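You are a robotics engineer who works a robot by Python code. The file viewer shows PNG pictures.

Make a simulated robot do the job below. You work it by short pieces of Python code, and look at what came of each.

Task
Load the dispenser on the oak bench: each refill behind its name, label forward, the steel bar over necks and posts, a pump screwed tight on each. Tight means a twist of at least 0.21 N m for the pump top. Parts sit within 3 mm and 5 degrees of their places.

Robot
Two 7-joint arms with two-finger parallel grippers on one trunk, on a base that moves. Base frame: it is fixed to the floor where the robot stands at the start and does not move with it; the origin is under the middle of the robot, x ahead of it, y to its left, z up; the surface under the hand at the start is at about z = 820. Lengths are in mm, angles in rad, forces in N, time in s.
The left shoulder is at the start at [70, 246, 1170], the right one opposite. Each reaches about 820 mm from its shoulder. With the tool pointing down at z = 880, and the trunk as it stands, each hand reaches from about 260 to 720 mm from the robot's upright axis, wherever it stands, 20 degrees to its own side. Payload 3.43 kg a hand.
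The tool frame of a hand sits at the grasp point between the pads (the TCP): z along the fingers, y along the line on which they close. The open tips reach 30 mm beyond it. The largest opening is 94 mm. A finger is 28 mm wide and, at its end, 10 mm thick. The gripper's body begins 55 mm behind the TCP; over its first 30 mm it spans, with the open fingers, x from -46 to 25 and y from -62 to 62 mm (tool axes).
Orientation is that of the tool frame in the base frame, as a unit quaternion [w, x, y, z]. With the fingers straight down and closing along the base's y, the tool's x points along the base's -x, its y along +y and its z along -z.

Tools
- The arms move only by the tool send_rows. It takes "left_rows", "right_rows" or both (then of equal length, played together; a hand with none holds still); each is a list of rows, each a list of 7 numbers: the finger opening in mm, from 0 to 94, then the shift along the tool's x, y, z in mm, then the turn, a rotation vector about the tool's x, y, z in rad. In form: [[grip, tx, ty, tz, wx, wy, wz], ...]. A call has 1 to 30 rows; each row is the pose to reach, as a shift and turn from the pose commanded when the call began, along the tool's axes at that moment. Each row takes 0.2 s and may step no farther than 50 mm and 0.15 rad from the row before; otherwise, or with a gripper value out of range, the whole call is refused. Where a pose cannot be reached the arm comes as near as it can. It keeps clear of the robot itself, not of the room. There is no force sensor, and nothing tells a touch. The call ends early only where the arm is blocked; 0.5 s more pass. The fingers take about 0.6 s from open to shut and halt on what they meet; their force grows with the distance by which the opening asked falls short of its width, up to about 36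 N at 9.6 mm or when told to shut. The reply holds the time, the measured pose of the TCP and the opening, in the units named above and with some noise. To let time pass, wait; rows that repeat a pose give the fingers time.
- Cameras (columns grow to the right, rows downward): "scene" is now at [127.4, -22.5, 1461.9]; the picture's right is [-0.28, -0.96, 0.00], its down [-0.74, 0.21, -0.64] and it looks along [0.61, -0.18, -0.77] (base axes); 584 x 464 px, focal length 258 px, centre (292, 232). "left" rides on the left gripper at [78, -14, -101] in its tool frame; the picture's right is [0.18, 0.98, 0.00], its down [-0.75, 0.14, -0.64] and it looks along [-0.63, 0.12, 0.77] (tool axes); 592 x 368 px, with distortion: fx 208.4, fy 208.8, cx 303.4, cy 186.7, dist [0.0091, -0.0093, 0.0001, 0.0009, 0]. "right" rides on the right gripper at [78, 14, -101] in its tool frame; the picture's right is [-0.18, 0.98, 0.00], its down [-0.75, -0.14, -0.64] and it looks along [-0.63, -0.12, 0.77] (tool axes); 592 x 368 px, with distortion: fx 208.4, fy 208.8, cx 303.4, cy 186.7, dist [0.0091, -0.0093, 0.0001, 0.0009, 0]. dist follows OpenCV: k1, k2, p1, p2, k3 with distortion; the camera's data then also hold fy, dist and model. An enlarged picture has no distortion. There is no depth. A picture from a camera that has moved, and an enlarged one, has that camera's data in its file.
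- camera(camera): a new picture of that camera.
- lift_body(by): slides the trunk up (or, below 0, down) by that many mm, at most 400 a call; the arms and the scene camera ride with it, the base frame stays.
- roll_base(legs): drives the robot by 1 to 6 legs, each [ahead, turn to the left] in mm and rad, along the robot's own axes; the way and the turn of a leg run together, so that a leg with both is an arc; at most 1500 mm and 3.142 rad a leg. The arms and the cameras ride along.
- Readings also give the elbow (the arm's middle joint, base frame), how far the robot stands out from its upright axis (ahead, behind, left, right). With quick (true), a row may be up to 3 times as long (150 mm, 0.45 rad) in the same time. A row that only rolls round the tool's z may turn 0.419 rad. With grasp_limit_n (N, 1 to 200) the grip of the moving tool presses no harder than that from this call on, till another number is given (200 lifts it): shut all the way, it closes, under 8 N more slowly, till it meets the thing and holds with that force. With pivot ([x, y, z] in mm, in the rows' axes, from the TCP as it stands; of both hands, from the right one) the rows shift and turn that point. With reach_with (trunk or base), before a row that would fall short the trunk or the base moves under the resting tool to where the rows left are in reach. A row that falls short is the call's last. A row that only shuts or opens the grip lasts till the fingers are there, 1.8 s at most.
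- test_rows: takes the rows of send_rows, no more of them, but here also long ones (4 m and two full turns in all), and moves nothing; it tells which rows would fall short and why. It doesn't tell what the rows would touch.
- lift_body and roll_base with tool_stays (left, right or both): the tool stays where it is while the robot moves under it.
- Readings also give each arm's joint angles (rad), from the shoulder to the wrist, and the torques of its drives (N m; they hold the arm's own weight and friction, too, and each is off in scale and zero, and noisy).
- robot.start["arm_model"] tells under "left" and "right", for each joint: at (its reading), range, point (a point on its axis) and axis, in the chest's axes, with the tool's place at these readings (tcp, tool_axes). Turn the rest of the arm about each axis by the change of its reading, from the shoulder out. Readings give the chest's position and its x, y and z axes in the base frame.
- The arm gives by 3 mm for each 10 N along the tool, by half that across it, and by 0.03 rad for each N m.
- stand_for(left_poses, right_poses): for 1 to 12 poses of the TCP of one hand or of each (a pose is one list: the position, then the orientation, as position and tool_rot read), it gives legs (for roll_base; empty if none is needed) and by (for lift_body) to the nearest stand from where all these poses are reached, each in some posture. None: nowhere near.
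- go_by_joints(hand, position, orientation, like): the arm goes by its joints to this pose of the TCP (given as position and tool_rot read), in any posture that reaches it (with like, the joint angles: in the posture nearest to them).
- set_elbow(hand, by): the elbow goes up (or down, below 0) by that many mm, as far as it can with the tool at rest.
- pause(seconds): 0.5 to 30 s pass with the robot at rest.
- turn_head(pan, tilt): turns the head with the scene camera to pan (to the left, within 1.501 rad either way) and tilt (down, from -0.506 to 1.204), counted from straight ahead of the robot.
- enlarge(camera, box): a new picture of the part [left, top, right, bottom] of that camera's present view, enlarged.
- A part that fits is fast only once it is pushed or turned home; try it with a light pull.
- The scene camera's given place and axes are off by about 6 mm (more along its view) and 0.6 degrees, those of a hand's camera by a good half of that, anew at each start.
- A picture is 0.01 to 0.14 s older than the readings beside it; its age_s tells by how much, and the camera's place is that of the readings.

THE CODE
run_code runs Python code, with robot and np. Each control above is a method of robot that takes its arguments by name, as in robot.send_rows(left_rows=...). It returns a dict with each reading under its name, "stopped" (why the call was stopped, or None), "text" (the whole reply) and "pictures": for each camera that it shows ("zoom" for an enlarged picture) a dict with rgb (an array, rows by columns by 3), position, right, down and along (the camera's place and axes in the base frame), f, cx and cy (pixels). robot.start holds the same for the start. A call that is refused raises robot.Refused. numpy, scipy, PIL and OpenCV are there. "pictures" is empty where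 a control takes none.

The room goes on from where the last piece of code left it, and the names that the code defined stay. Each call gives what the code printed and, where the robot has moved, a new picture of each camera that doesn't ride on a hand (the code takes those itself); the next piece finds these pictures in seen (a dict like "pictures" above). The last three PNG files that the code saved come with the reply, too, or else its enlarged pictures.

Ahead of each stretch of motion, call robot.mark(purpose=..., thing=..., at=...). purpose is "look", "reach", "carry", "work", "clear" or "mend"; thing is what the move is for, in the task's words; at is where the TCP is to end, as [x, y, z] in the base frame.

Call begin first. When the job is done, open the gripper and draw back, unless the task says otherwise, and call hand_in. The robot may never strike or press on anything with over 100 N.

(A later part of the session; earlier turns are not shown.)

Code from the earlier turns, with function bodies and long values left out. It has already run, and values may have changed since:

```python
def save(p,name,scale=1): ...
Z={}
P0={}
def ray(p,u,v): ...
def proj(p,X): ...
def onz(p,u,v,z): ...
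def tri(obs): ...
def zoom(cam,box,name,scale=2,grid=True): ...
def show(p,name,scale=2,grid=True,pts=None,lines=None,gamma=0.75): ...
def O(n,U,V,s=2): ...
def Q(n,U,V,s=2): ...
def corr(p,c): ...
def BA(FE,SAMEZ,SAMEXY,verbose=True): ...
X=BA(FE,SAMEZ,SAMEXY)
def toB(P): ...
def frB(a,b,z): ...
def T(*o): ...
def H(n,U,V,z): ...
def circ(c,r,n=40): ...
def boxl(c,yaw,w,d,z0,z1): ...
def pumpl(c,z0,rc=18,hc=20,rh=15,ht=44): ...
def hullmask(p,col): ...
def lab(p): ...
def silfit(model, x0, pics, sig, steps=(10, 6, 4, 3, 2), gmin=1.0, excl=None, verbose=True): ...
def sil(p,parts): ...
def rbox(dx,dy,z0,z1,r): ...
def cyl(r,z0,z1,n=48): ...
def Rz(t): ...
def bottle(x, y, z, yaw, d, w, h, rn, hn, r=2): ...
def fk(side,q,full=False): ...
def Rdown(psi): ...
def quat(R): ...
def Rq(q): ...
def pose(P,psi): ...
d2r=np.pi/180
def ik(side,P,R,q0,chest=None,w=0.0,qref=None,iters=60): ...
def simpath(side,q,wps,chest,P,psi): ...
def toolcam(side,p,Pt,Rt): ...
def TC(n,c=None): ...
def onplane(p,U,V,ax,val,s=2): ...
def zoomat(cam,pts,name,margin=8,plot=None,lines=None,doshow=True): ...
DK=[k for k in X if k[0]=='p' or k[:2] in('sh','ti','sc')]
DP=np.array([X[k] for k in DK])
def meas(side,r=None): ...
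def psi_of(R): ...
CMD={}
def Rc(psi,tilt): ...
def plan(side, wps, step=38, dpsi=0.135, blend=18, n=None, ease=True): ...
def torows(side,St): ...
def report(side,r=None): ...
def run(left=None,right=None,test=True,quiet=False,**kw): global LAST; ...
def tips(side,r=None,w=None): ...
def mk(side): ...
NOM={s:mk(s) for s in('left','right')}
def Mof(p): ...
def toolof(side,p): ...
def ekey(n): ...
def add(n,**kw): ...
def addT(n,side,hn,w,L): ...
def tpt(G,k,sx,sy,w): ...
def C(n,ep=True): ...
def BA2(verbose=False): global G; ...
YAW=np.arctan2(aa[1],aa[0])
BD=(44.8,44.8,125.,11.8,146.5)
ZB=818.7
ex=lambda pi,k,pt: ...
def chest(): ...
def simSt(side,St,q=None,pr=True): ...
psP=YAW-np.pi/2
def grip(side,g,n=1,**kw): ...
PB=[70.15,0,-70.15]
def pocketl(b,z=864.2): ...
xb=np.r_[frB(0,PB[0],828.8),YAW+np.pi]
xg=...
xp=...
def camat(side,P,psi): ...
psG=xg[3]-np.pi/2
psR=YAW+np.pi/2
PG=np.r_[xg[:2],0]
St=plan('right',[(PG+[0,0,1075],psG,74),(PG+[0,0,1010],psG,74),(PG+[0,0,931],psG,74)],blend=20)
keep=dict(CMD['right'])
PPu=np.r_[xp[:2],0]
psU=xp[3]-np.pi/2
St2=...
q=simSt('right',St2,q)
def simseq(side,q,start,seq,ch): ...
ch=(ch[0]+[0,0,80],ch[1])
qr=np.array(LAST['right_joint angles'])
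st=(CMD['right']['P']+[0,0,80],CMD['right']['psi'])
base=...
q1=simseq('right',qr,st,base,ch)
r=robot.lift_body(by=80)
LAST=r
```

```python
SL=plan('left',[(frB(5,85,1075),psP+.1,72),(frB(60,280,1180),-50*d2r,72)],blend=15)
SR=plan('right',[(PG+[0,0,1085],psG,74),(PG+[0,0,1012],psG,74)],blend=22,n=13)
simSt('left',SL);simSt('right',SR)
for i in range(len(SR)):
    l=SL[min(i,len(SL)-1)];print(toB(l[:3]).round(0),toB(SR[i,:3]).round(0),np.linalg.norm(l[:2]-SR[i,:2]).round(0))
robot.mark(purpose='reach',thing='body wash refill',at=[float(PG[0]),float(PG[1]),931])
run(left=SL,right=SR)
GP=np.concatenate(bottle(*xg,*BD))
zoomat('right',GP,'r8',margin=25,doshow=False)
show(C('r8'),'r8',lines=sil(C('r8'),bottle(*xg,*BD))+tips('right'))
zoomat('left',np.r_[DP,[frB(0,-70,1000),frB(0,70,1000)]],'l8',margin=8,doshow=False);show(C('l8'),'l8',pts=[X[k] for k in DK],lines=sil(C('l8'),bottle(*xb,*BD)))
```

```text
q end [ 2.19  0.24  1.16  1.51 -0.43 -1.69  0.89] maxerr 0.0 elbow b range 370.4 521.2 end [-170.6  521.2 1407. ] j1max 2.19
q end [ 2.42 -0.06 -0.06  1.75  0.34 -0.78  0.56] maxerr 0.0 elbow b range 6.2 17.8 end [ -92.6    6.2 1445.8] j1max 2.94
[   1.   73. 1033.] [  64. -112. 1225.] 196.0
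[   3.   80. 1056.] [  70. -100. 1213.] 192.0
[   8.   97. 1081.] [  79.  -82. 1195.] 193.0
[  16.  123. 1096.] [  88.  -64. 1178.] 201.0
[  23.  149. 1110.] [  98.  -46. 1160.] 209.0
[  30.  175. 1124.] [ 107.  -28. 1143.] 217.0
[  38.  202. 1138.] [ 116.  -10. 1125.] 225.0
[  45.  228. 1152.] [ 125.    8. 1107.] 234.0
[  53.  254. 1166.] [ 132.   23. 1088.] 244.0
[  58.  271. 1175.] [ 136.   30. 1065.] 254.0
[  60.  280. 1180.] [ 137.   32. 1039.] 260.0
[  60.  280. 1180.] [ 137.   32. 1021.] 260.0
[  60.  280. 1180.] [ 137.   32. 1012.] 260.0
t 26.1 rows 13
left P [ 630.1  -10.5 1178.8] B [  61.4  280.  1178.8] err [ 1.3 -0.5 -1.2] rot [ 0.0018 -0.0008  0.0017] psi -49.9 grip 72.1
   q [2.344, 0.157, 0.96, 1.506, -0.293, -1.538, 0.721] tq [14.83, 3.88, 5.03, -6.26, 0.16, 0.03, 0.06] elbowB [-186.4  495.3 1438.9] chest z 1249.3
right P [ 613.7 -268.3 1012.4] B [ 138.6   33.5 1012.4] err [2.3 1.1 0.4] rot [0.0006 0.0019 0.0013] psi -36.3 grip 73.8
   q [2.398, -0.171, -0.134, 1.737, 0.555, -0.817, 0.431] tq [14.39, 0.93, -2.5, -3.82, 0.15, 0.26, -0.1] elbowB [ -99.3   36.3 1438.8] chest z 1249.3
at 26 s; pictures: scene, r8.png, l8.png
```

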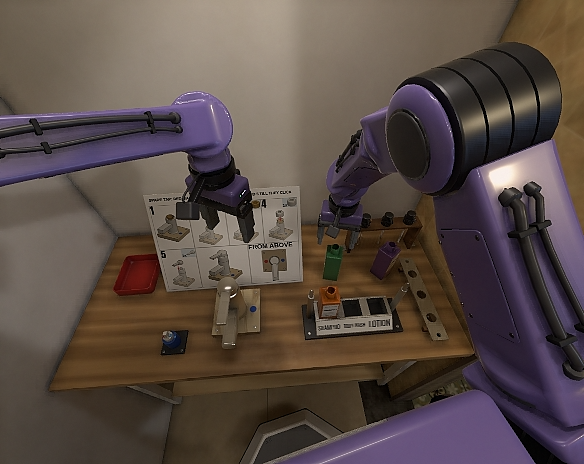

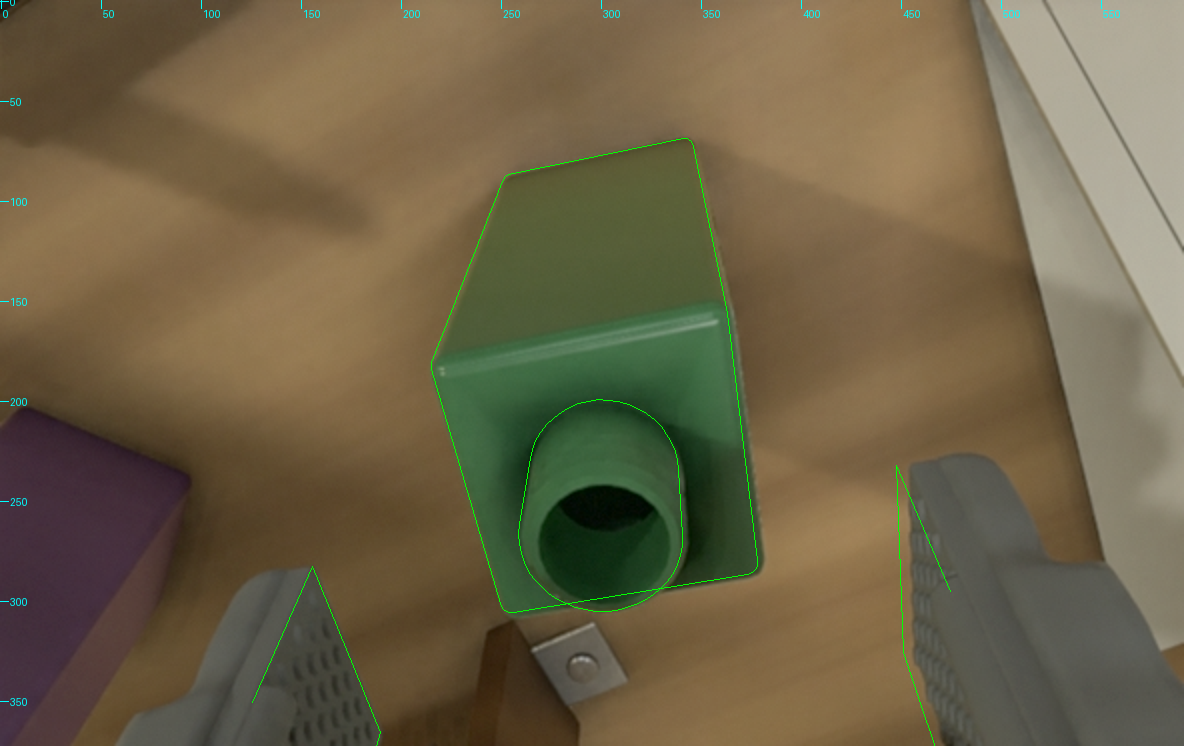

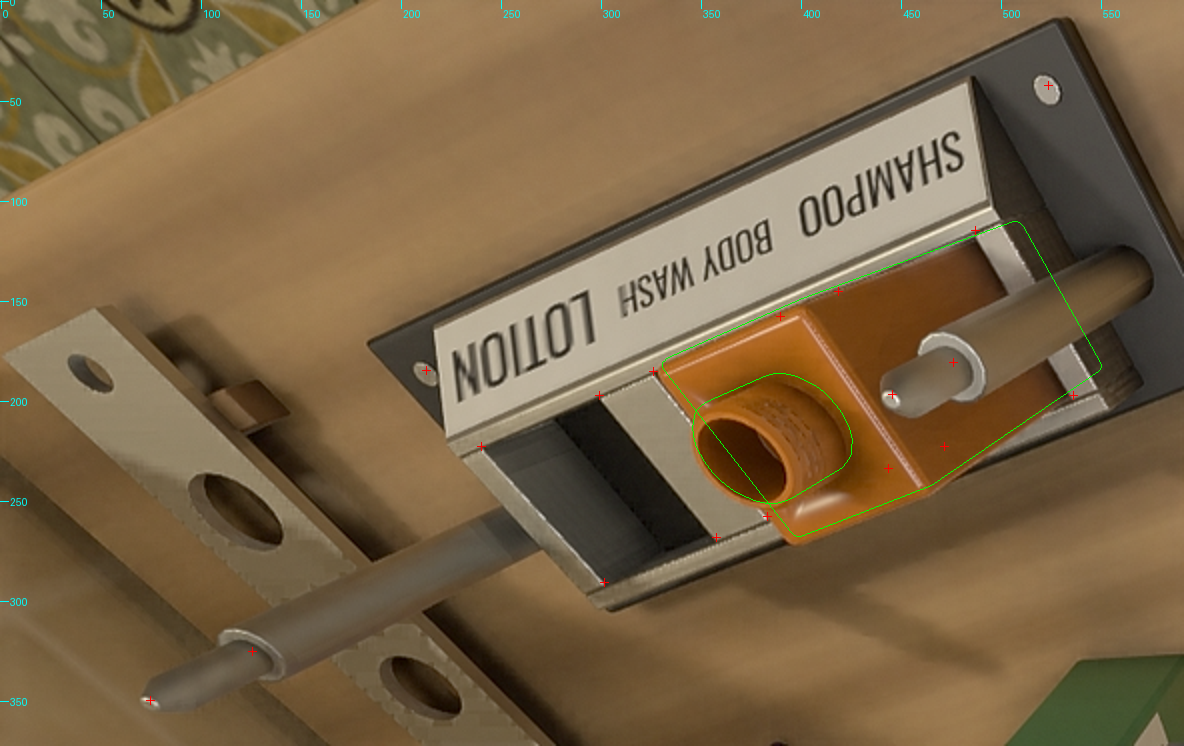

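```python
x8=silfit(lambda x:bottle(*x,*BD),np.r_[xg[:2],ZB,xg[3]],[C('r8')],[3,3,1,.1],steps=(6,4,3,2))
Pt,Rt=toolof('right',Z['r8']);print(x8,np.degrees(x8[3]),'tool',Pt,np.degrees(psi_of(Rt)),'cmd',CMD['right']['P'])
off=x8[:2]-Pt[:2];print(off)
PG=np.r_[CMD['right']['P'][:2]+off,0];psG=CMD['right']['psi']+(x8[3]-np.pi/2-psi_of(Rt))*0.7
run(right=plan('right',[(PG+[0,0,931.5],psG,70)],step=28))
zoomat('right',GP[GP[:,2]<950],'r9',margin=15,doshow=False)
x9=silfit(lambda x:bottle(*x,*BD),x8,[C('r9')],[3,3,1,.1],steps=(8,6,4,3,2),excl=lambda pi,k,pt:pt[:,1]>310)
Pt,Rt=toolof('right',Z['r9']);print('in tool',Rt.T@(x9[:3]-Pt),np.degrees(x9[3]-np.pi/2-psi_of(Rt)))
show(C('r9'),'r9',lines=sil(C('r9'),bottle(*x9,*BD)))
```

```text
n 171 med 0.28
[ 611.34148757 -268.38590122  819.97531078    0.93897252] 53.799162623426966 tool [ 614.44911907 -268.11360663 1012.11478945] -36.30337406176762 cmd [ 611.42014848 -269.44319308 1012.        ]
[-3.1076315  -0.27229459]
t 27.7 rows 5
right P [ 609.7 -269.6  931.8] B [135.3  30.8 931.8] err [1.4 0.1 0.3] rot [ 0.0044  0.0007 -0.0018] psi -36.4 grip 71.1
   q [2.196, -0.143, -0.126, 1.684, 0.527, -0.634, 0.358] tq [15.21, 0.0, -1.79, -3.3, 0.17, 0.26, 0.0] elbowB [ -64.1   33.1 1393.7] chest z 1249.3
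n 167 med 0.26
in tool [ -0.97416161   1.41541154 111.70160679] 0.008977866261719002
at 28 s; pictures: scene, r9.png
```

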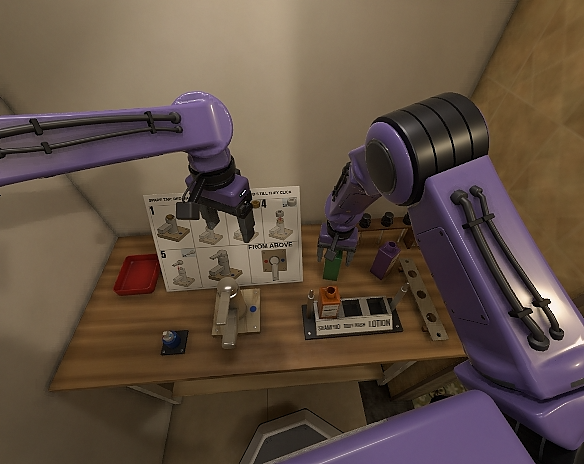

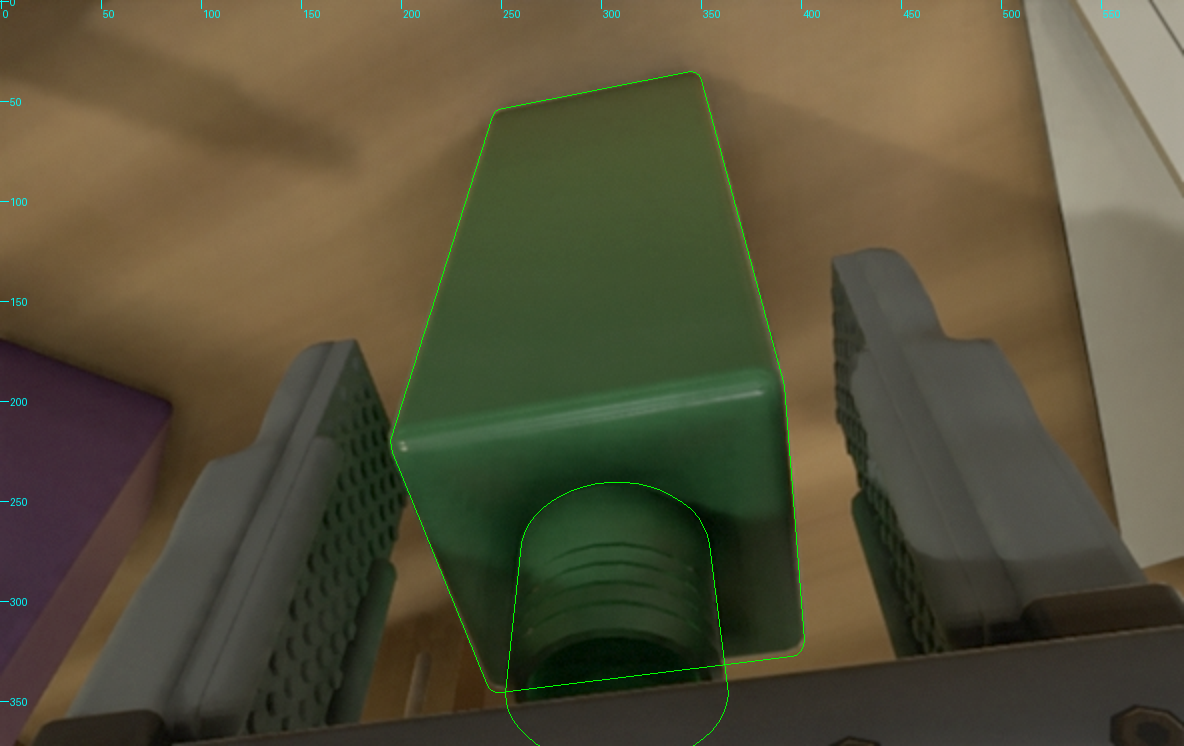

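```python
grip('right',0,grasp_limit_n=26)
assert 46<LAST['right_grip_width']<53
robot.mark(purpose='carry',thing='body wash refill',at=[float(v) for v in frB(0,0,942)])
tgt=frB(0,-0.8,991)
St=plan('right',[(PG+[0,0,985],psG+.1,0),(frB(75,2,1003),psR-.15,0),(frB(0,-0.8,1000),psR,0),(tgt,psR,0)],blend=12)
simSt('right',St);print(np.array([np.r_[toB(s[:3]),np.degrees(s[3])] for s in St]).round(0))
run(right=St)
def look_bottle(tag,b,side='right',cams=('right','scene','left')):
    P,R=meas(side);xb=np.r_[P[:2],P[2]-112.5,YAW+np.pi];BP=np.concatenate(bottle(*xb,*BD))
    for c in cams:
        n=c[0]+tag;zoomat(c,np.r_[BP[BP[:,2]<xb[2]+(126 if c!='right' else 60)],pocketl(b)[0]],n,margin=10,doshow=False)
        show(C(n),n,lines=sil(C(n),bottle(*xb,*BD))+pocketl(b))
    return xb
xb=look_bottle('10',0)
```

```text
t 29.1 rows 1
right P [ 610.2 -269.3  931.7] B [135.7  31.3 931.7] err [1.9 0.4 0.2] rot [ 0.      0.     -0.0018] psi -36.4 grip 50.4
   q [2.194, -0.145, -0.126, 1.682, 0.527, -0.635, 0.36] tq [15.03, -0.04, -2.16, -3.12, 0.16, 0.17, -0.04] elbowB [ -61.9   35.5 1391.5] chest z 1249.3
q end [ 2.63  0.21  0.03  2.3  -0.44 -0.44 -0.81] maxerr 0.0 elbow b range -83.5 26.8 end [-126.5  -77.  1482.6] j1max 2.64
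[[ 134.   30.  944.  -35.]
 [ 134.   30.  968.  -32.]
 [ 132.   29.  986.  -27.]
 [ 127.   27.  987.  -19.]
 [ 122.   24.  989.  -12.]
 [ 117.   22.  990.   -4.]
 [ 112.   20.  992.    3.]
 [ 107.   17.  993.   11.]
 [ 102.   15.  995.   18.]
 [  98.   13.  996.   25.]
 [  93.   10.  998.   33.]
 [  88.    8.  999.   40.]
 [  83.    6. 1000.   48.]
 [  78.    4. 1002.   55.]
 [  63.    2. 1002.   62.]
 [  28.    0. 1001.   66.]
 [   6.   -1.  997.   68.]
 [   0.   -1.  991.   69.]]
t 33.4 rows 18
right P [ 473.  -249.4  992.4] B [  0.5   0.6 992.4] err [1.  1.2 1.4] rot [-0.0017  0.0061 -0.0029] psi 68.8 grip 50.4
   q [2.63, 0.141, 0.019, 2.297, -0.288, -0.419, -0.944] tq [11.15, -1.41, 1.22, -2.09, 0.13, 0.27, -0.06] elbowB [-125.1  -58.9 1482. ] chest z 1249.3
at 33 s; pictures: scene, r10.png, s10.png, l10.png
```

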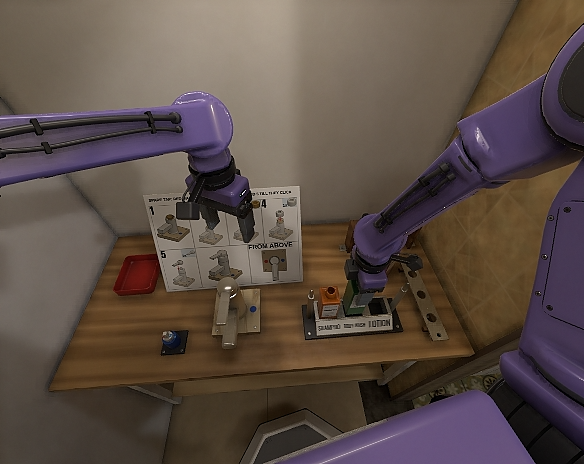

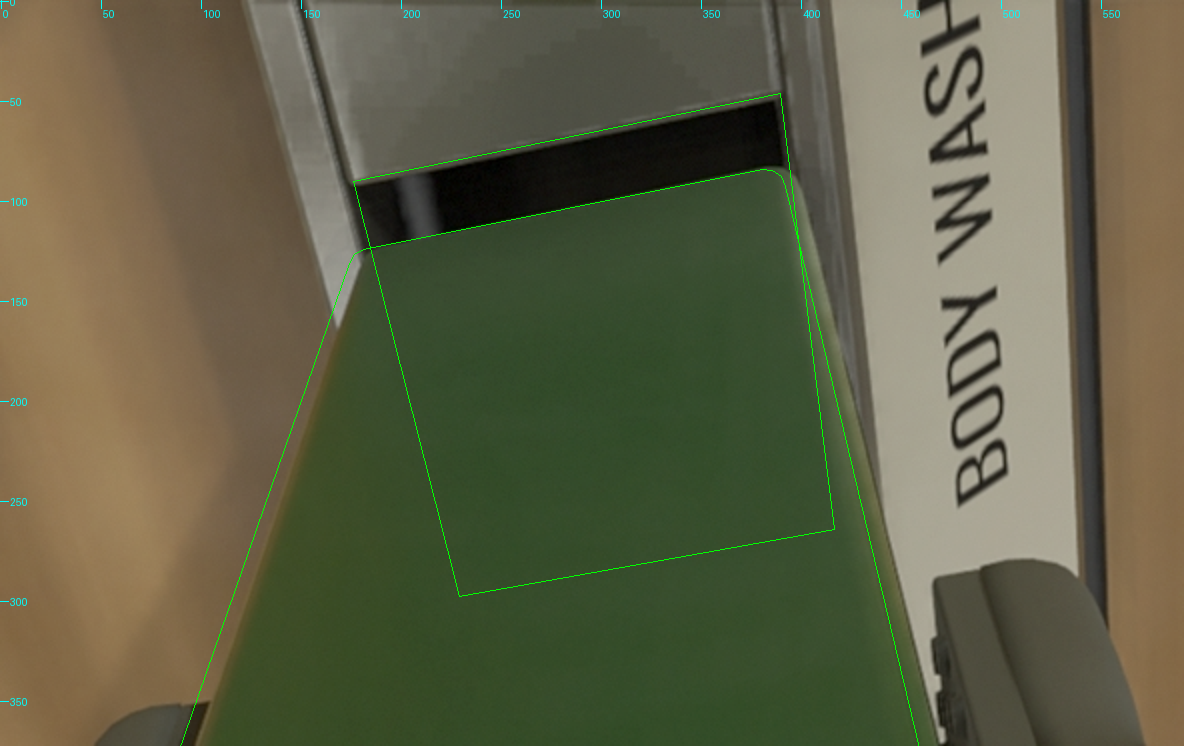

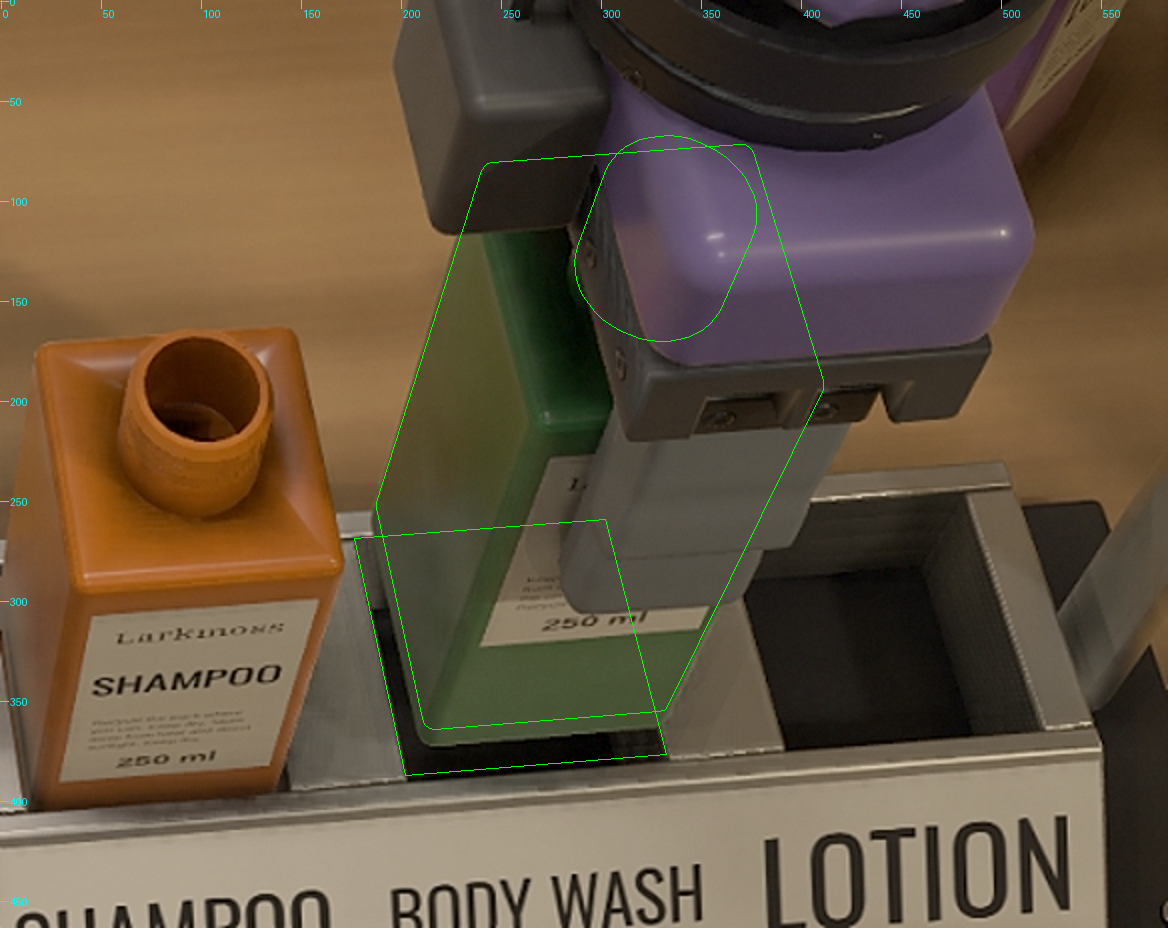

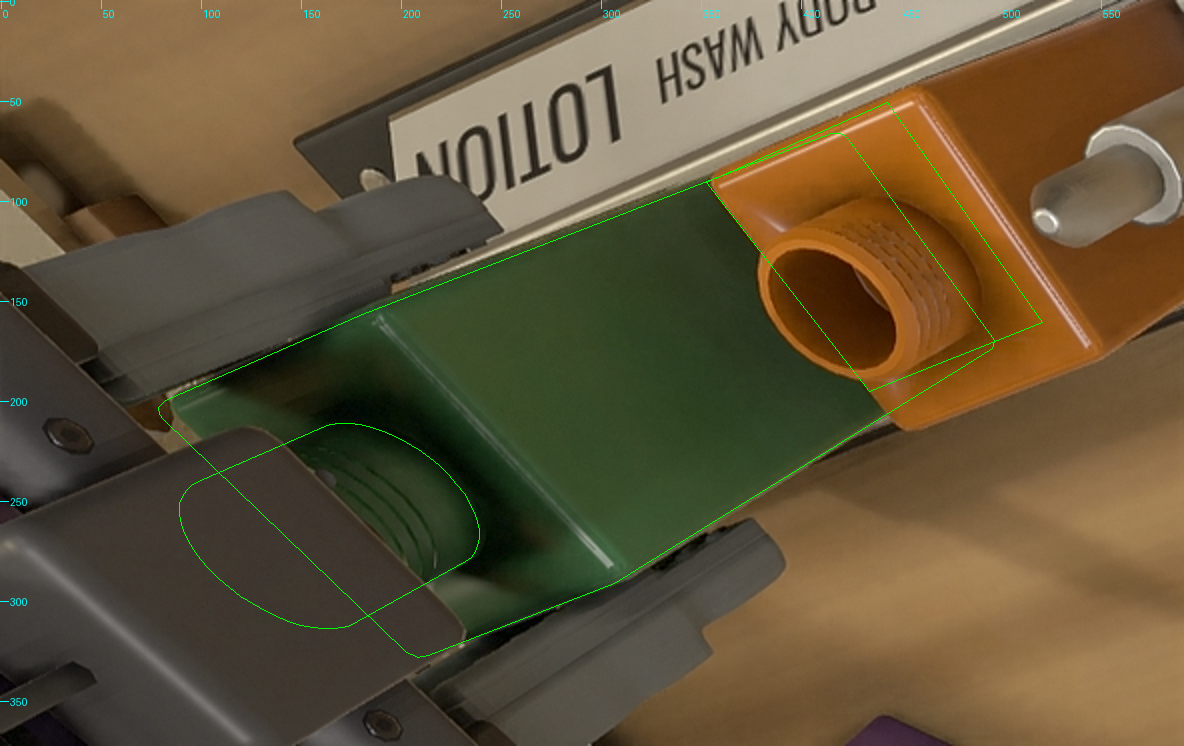

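```python
run(right=plan('right',[(frB(1.0,-0.8,985),psR+.002,0),(frB(1.0,-0.8,968),psR+.002,0)],step=8,blend=0))
xb=look_bottle('11',0,cams=('right','scene'))
```

```text
t 34.9 rows 5
right P [ 474.3 -250.4  968. ] B [  2.1   0.2 968. ] err [1.3 0.5 0. ] rot [-0.0023  0.0033 -0.0077] psi 68.7 grip 50.4
   q [2.543, 0.124, 0.016, 2.269, -0.314, -0.342, -0.951] tq [12.43, -0.86, 2.19, -2.82, 0.17, 0.69, -0.17] elbowB [-108.8  -53.1 1471.2] chest z 1249.3
at 35 s; pictures: scene, r11.png, s11.png
```

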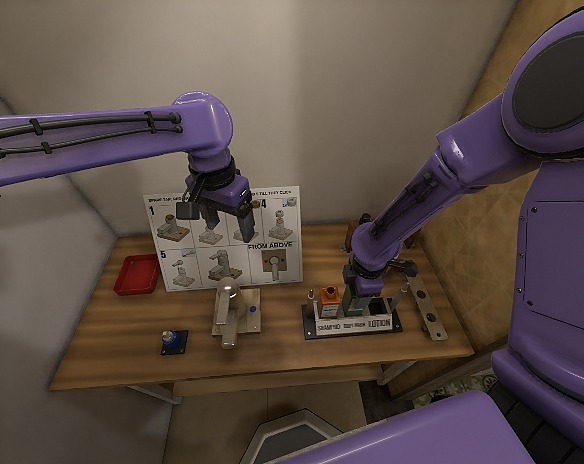

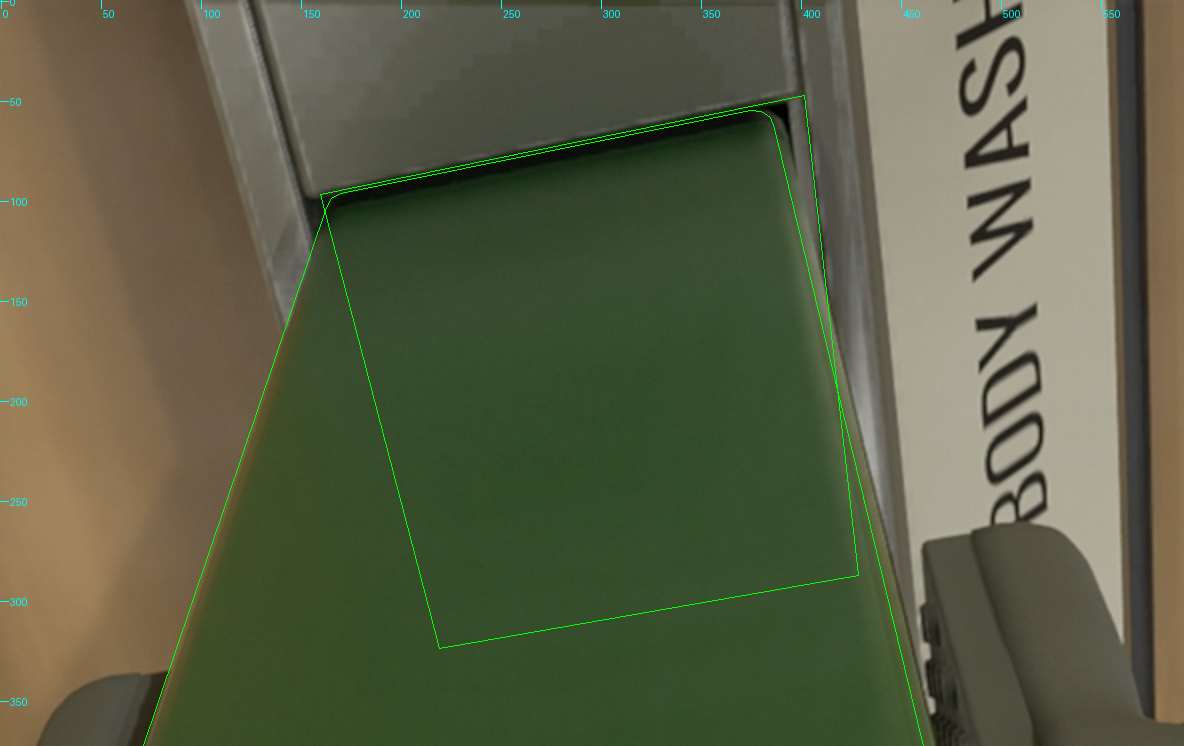

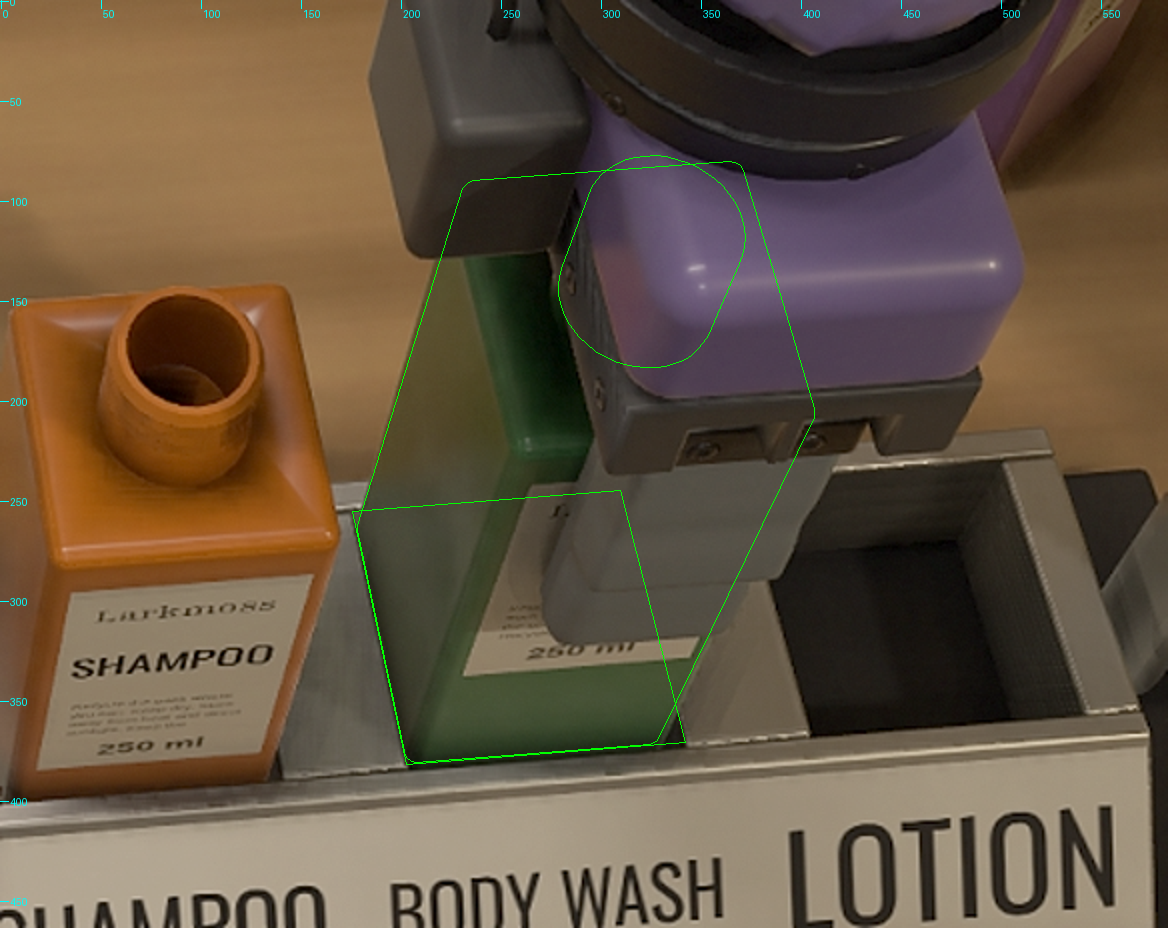

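```python
run(right=plan('right',[(frB(0.3,-0.8,941),psR+.002,0)],step=11))
xb=np.r_[frB(0,0,828.8),YAW+np.pi];BP=np.concatenate(bottle(*xb,*BD))
zoomat('left',np.r_[BP,[frB(0,70,980)]],'l12',margin=8,doshow=False)
show(C('l12'),'l12',lines=sil(C('l12'),bottle(*xb,*BD))+sil(C('l12'),bottle(*frB(0,70.15,828.8),YAW+np.pi,*BD)))
keep=dict(CMD['right'])
```

```text
t 36.4 rows 5
right P [ 473.2 -250.3  945.1] B [  1.   -0.1 945.1] err [0.9 0.4 4.1] rot [ 0.0006 -0.0044 -0.0077] psi 68.7 grip 50.4
   q [2.456, 0.115, 0.007, 2.244, -0.347, -0.258, -0.969] tq [10.33, -0.55, 1.27, -1.36, 0.17, 0.22, -0.1] elbowB [ -91.8  -42.7 1452. ] chest z 1249.5
at 36 s; pictures: scene, l12.png
```

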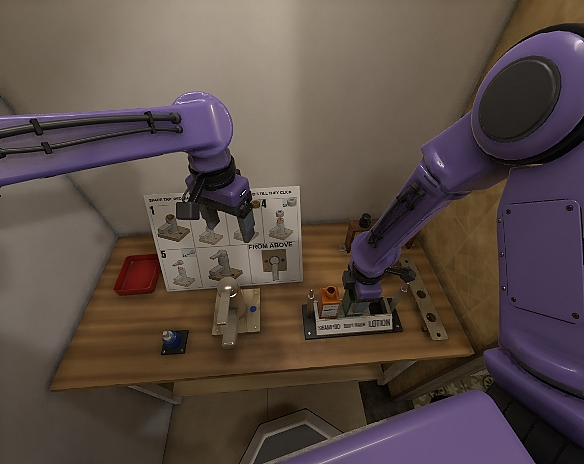

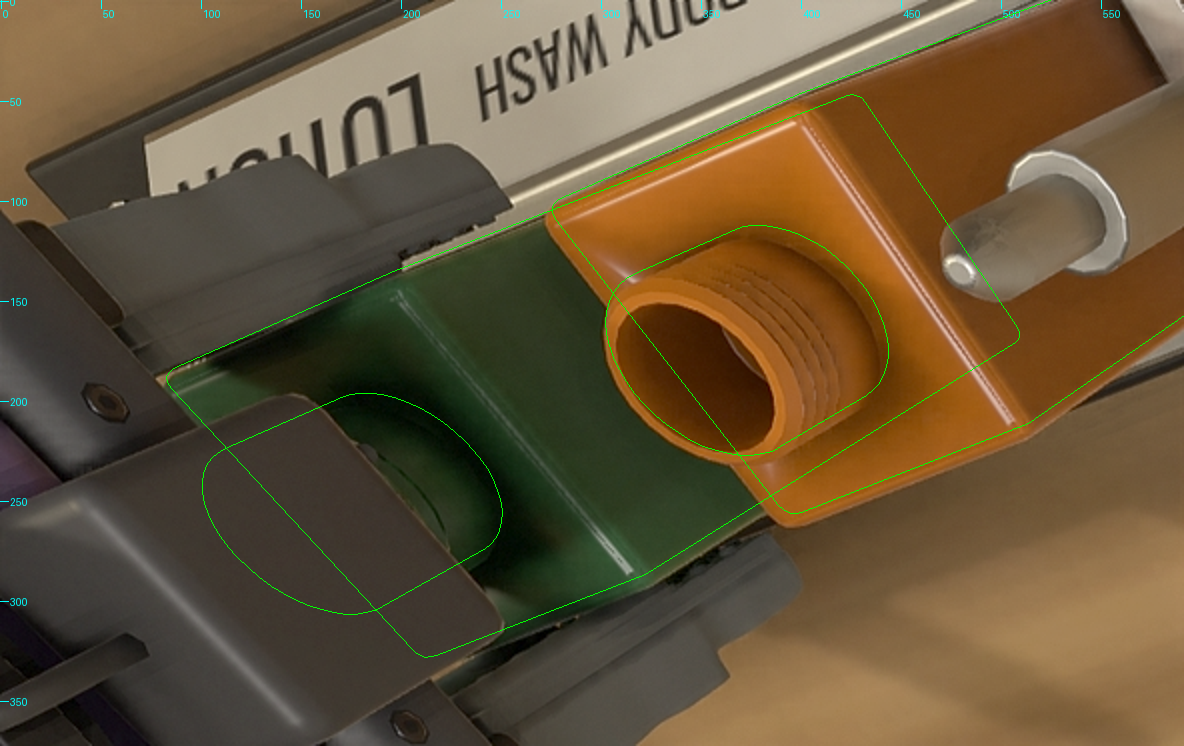

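```python
robot.mark(purpose='clear',thing='body wash refill',at=[float(v) for v in frB(0,0,1030)])
grip('right',72)
psU=xp[3]-np.pi/2-np.pi
St=plan('right',[(frB(0.3,-0.8,1028),psR,72),(PPu+[0,0,1040],psU+.12,74),(PPu+[0,0,1012],psU,74)],blend=10,dpsi=.145)
simSt('right',St);print(np.array([np.r_[toB(s[:3]),np.degrees(s[3])] for s in St]).round(0)[:8],len(St))
robot.mark(purpose='reach',thing='lotion refill',at=[float(PPu[0]),float(PPu[1]),931])
run(right=St)
PP=np.concatenate(bottle(*xp,*BD))
zoomat('right',PP,'r13',margin=25,doshow=False)
x8=silfit(lambda x:bottle(*x,*BD),np.r_[xp[:2],819.8,xp[3]],[C('r13')],[3,3,1,.1],steps=(8,6,4,3,2))
Pt,Rt=toolof('right',Z['r13']);print(x8,np.degrees(x8[3]),'tool',Pt,np.degrees(psi_of(Rt)),'cmd',CMD['right']['P'])
show(C('r13'),'r13',lines=sil(C('r13'),bottle(*x8,*BD)))
```

```text
t 37.2 rows 1
right P [ 474.8 -250.7  941. ] B [  2.6   0.1 941. ] err [ 2.5 -0.   0. ] rot [-0.0005 -0.0028 -0.0033] psi 68.9 grip 72.1
   q [2.449, 0.106, 0.007, 2.243, -0.347, -0.253, -0.965] tq [12.17, -0.45, 0.81, -1.1, 0.13, 0.19, -0.1] elbowB [ -89.1  -38.8 1453. ] chest z 1249.3
q end [ 2.37 -0.01 -0.47  1.78  0.73 -0.83  0.6 ] maxerr 0.0 elbow b range -74.5 -17.4 end [ -80.2  -17.4 1437.8] j1max 2.76
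[[   0.   -1.  953.   69.]
 [   0.   -1.  978.   69.]
 [   0.   -1. 1015.   69.]
 [   5.   -6. 1028.   64.]
 [  13.  -13. 1029.   56.]
 [  21.  -21. 1030.   48.]
 [  29.  -28. 1031.   39.]
 [  37.  -36. 1031.   31.]] 22
t 42.1 rows 22
right P [ 550.8 -416.1 1014.3] B [ 132.9 -127.1 1014.3] err [1.2 0.3 2.3] rot [-0.0032  0.0024 -0.0019] psi -73.9 grip 73.3
   q [2.375, 0.009, -0.449, 1.773, 0.684, -0.824, 0.635] tq [13.79, -2.1, -3.06, -3.76, 0.24, 0.27, 0.01] elbowB [ -80.9  -22.5 1438.7] chest z 1248.6
n 171 med 0.25
[ 550.62164988 -415.6793543   819.94860659    3.43260779] 196.673939087881 tool [ 551.67552391 -416.58235118 1013.16726694] -73.96829116614248 cmd [ 549.60193504 -416.35608772 1012.        ]
at 42 s; pictures: scene, r13.png
```

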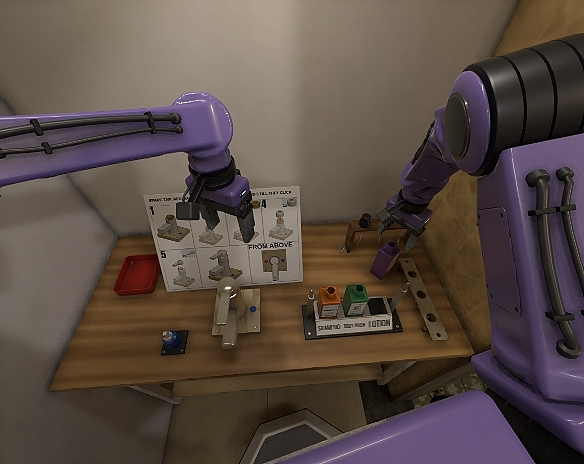

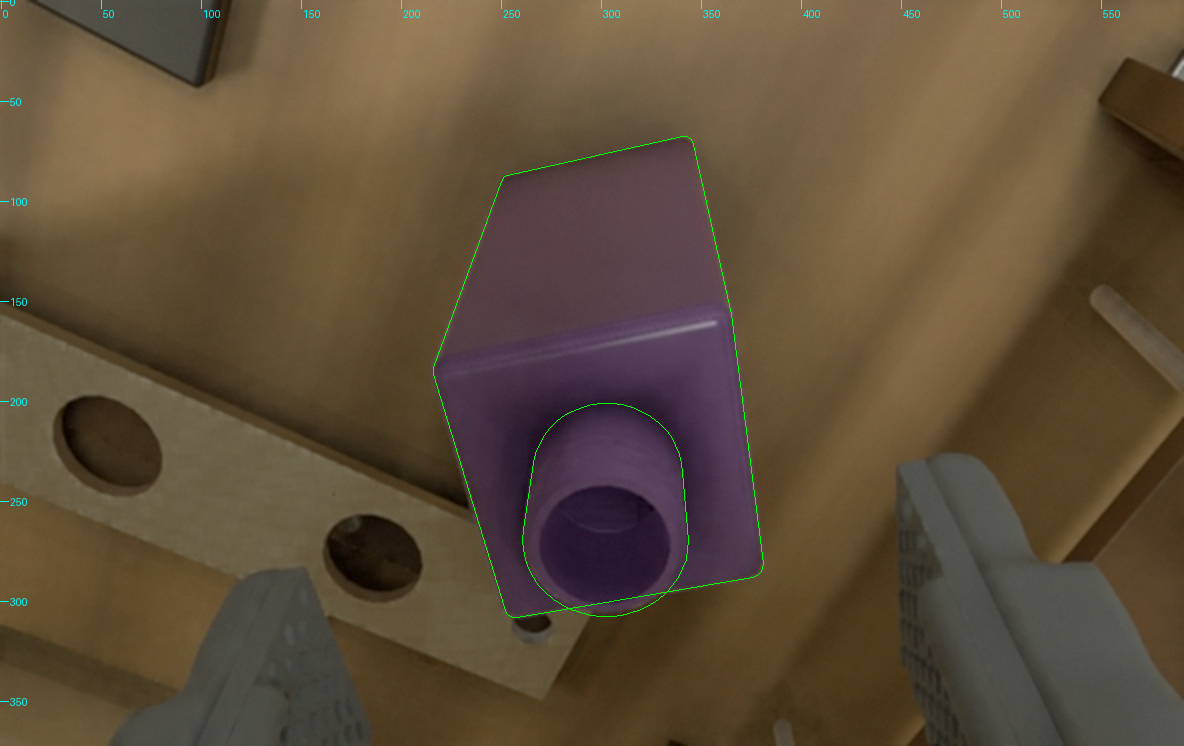

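```python
PPu=np.r_[CMD['right']['P'][:2]+x8[:2]-Pt[:2],0];psU=CMD['right']['psi']+0.009
run(right=plan('right',[(PPu+[0,0,931.5],psU,70)],step=28))
zoomat('right',PP[PP[:,2]<950],'r14',margin=15,doshow=False)
x9=silfit(lambda x:bottle(*x,*BD),x8,[C('r14')],[3,3,1,.1],steps=(10,8,6,4,3,2),excl=lambda pi,k,pt:pt[:,1]>310)
Pt,Rt=toolof('right',Z['r14']);it=Rt.T@(x9[:3]-Pt);print('in tool',it,np.degrees(x9[3]-1.5*np.pi-psi_of(Rt)))
assert abs(it[0])<3 and abs(it[1])<4
grip('right',0,grasp_limit_n=26)
assert 46<LAST['right_grip_width']<53
robot.mark(purpose='carry',thing='lotion refill',at=[float(v) for v in frB(0,PB[2],942)])
bt=PB[2]-it[0]-0.5
St=plan('right',[(PPu+[0,0,990],psU-.05,0),(frB(75,bt,1003),psP+.05,0),(frB(-0.5,bt,1000),psP,0),(frB(-0.5,bt,991),psP,0)],blend=12,step=30)
simSt('right',St);print(np.array([np.r_[toB(s[:3]),np.degrees(s[3])] for s in St]).round(0))
run(right=St)
xb=look_bottle('15',PB[2])
```

```text
t 43.5 rows 5
right P [ 549.5 -415.5  932.4] B [ 131.5 -127.   932.4] err [ 1.  -0.   0.9] rot [-0.0016  0.0012 -0.0009] psi -73.3 grip 70.2
   q [2.182, 0.084, -0.38, 1.703, 0.675, -0.649, 0.552] tq [14.45, -1.82, -2.41, -2.64, 0.18, 0.25, -0.1] elbowB [ -44.1  -37.7 1393.2] chest z 1248.6
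n 169 med 0.25
in tool [ -0.20306798  -0.88345908 112.63477855] -0.5253467933213265
t 44.9 rows 1
right P [ 549.8 -415.3  932.9] B [ 131.7 -126.7  932.9] err [1.3 0.2 1.4] rot [ 0.0012  0.0016 -0.0009] psi -73.3 grip 50.2
   q [2.182, 0.086, -0.38, 1.705, 0.674, -0.648, 0.548] tq [15.21, -1.97, -2.48, -2.71, 0.2, 0.22, -0.04] elbowB [ -44.1  -37.7 1393.2] chest z 1248.6
q end [ 2.61 -0.06 -0.28  2.31  0.66 -0.43  1.14] maxerr 0.0 elbow b range -36.5 11.6 end [-133.8   -9.4 1483.1] j1max 2.61
[[ 131. -127.  941.  -74.]
 [ 131. -127.  961.  -75.]
 [ 128. -125.  986.  -77.]
 [ 117. -113.  993.  -84.]
 [ 104. -100.  996.  -92.]
 [  90.  -86.  999.  -99.]
 [  75.  -74. 1002. -106.]
 [  50.  -70. 1002. -109.]
 [  20.  -70. 1001. -110.]
 [   4.  -70.  996. -111.]
 [  -0.  -70.  991. -111.]]
t 47.6 rows 11
right P [ 448.8 -314.4  989.3] B [  1.2 -68.7 989.3] err [ 2.2  1.  -1.7] rot [0.     0.     0.0015] psi -110.9 grip 50.2
   q [2.559, -0.178, -0.321, 2.311, 0.958, -0.508, 0.941] tq [11.23, -0.41, -3.06, -1.85, 0.17, 0.27, -0.1] elbowB [-131.3   23.9 1475.2] chest z 1251.3
at 48 s; pictures: scene, r15.png, s15.png, l15.png
```

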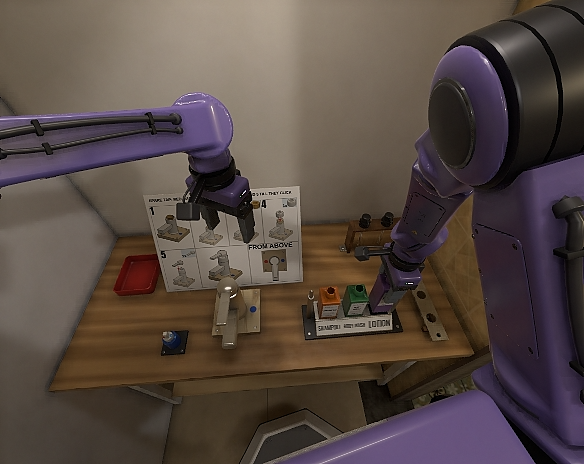

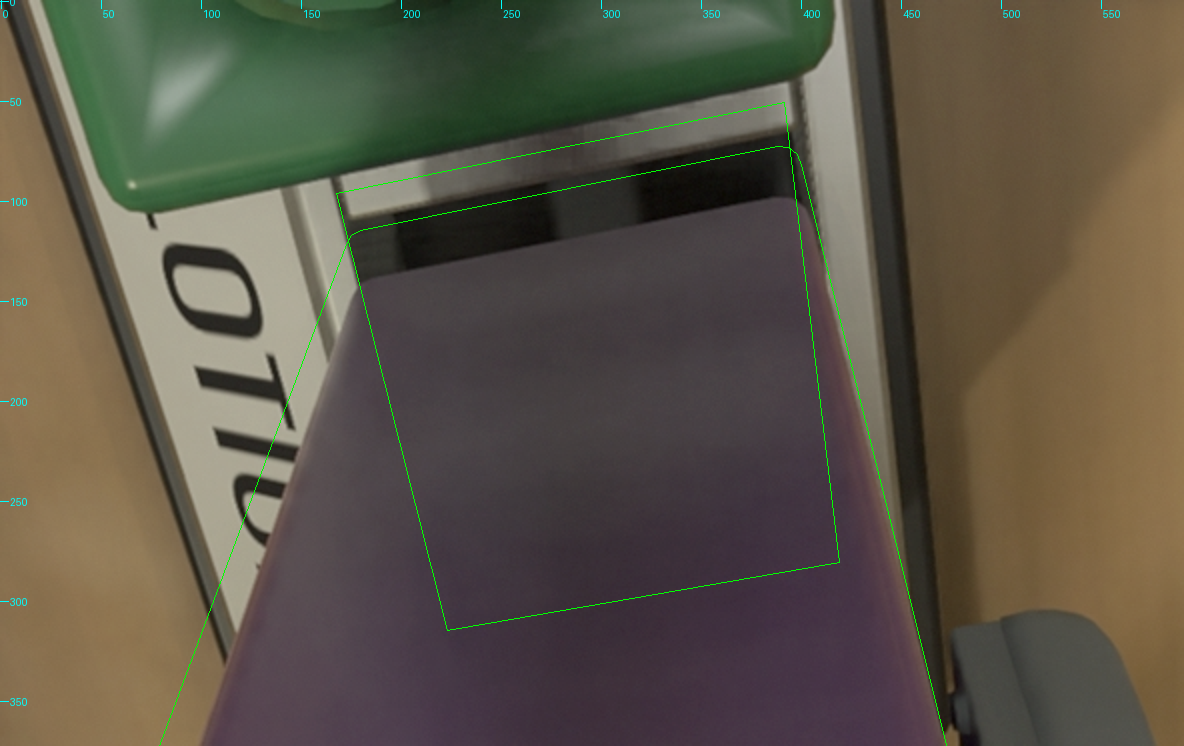

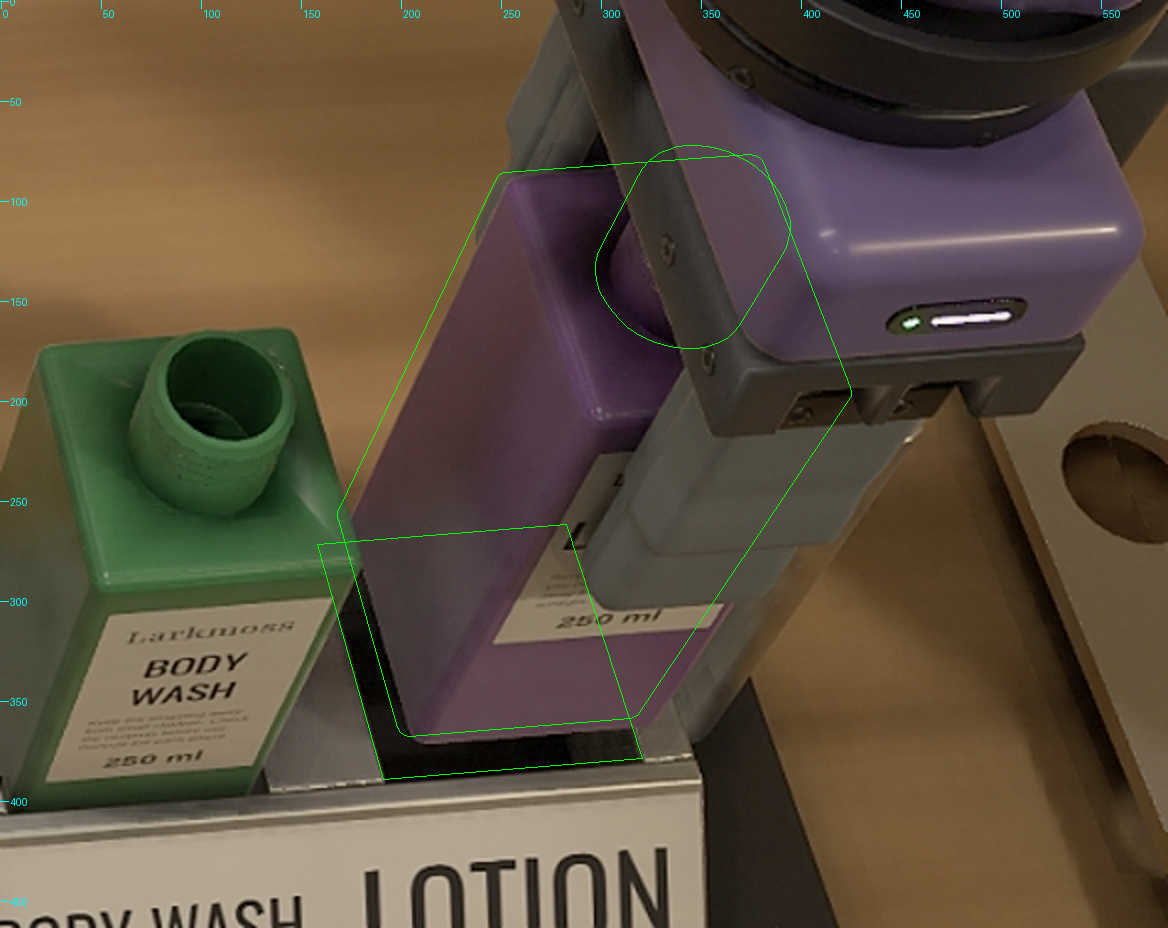

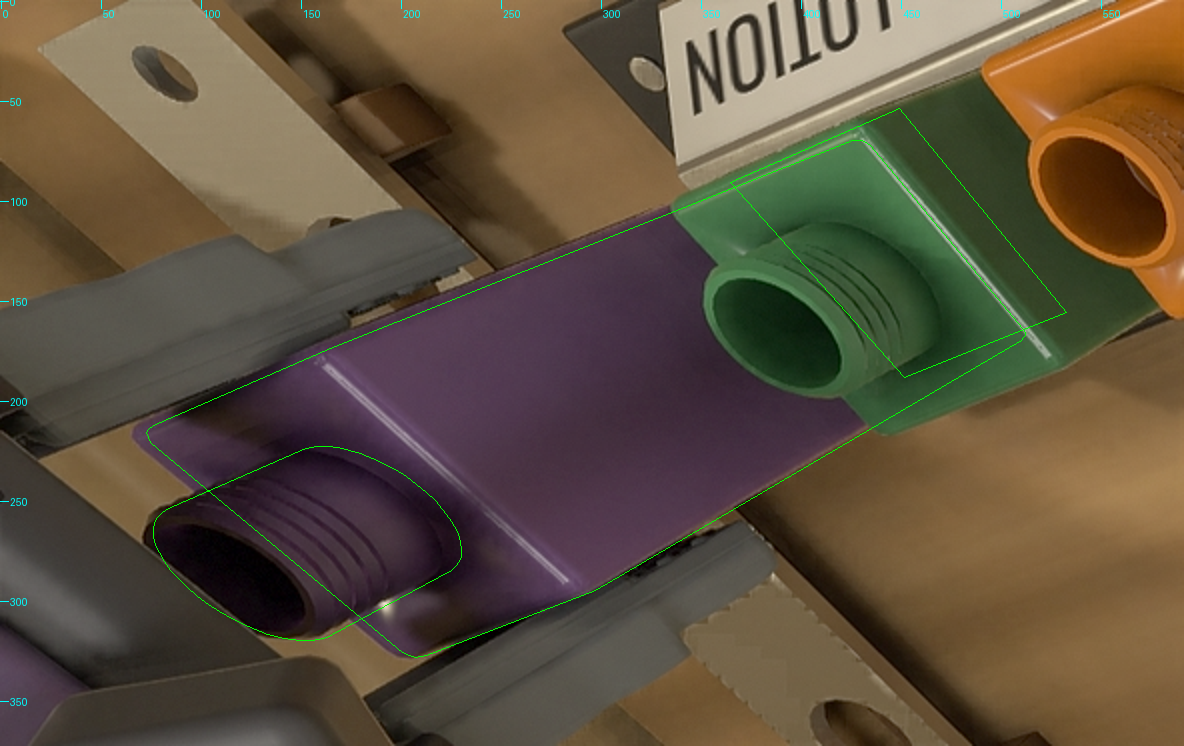

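```python
p=C('r15');Pt,Rt=toolof('right',Z['r15']);print(toB(Pt))
pk=[H('r15',U,V,864.2)[1] for U,V in[(351,218),(797,131)]];bo=[H('r15',U,V,Pt[2]-112.6+1)[1] for U,V in[(361,281),(803,190)]]
print(pk,bo,'da',np.mean(bo,0)[0]-np.mean(pk,0)[0],'db',(np.mean(bo,0)[1]-22.4)-(np.mean(pk,0)[1]-24.25))
```

```text
[  1.1 -72.6 990. ]
[array([-22.3, -48.4, 864.2]), array([ 24.1, -48.7, 864.2])] [array([-20.5, -51. , 878.4]), array([ 23.5, -50.6, 878.4])] da 0.5999999999999996 db -0.3999999999999915
at 48 s; pictures: none, as the robot has not moved
```

```python
run(right=plan('right',[(frB(-0.9,bt+.3,985),psP,0),(frB(-0.9,bt+.3,968),psP,0)],step=8,blend=0))
xb=look_bottle('16',PB[2],cams=('right','scene'))
```

```text
t 49.1 rows 5
right P [ 448.9 -314.1  968.3] B [  1.2 -68.4 968.3] err [2.6 0.9 0.3] rot [-0.0016 -0.0011 -0.0001] psi -111.0 grip 50.2
   q [2.492, -0.126, -0.297, 2.288, 0.965, -0.424, 0.888] tq [11.6, -0.53, -2.4, -1.88, 0.21, 0.26, -0.11] elbowB [-111.3   12.5 1459. ] chest z 1251.4
at 49 s; pictures: scene, r16.png, s16.png
```

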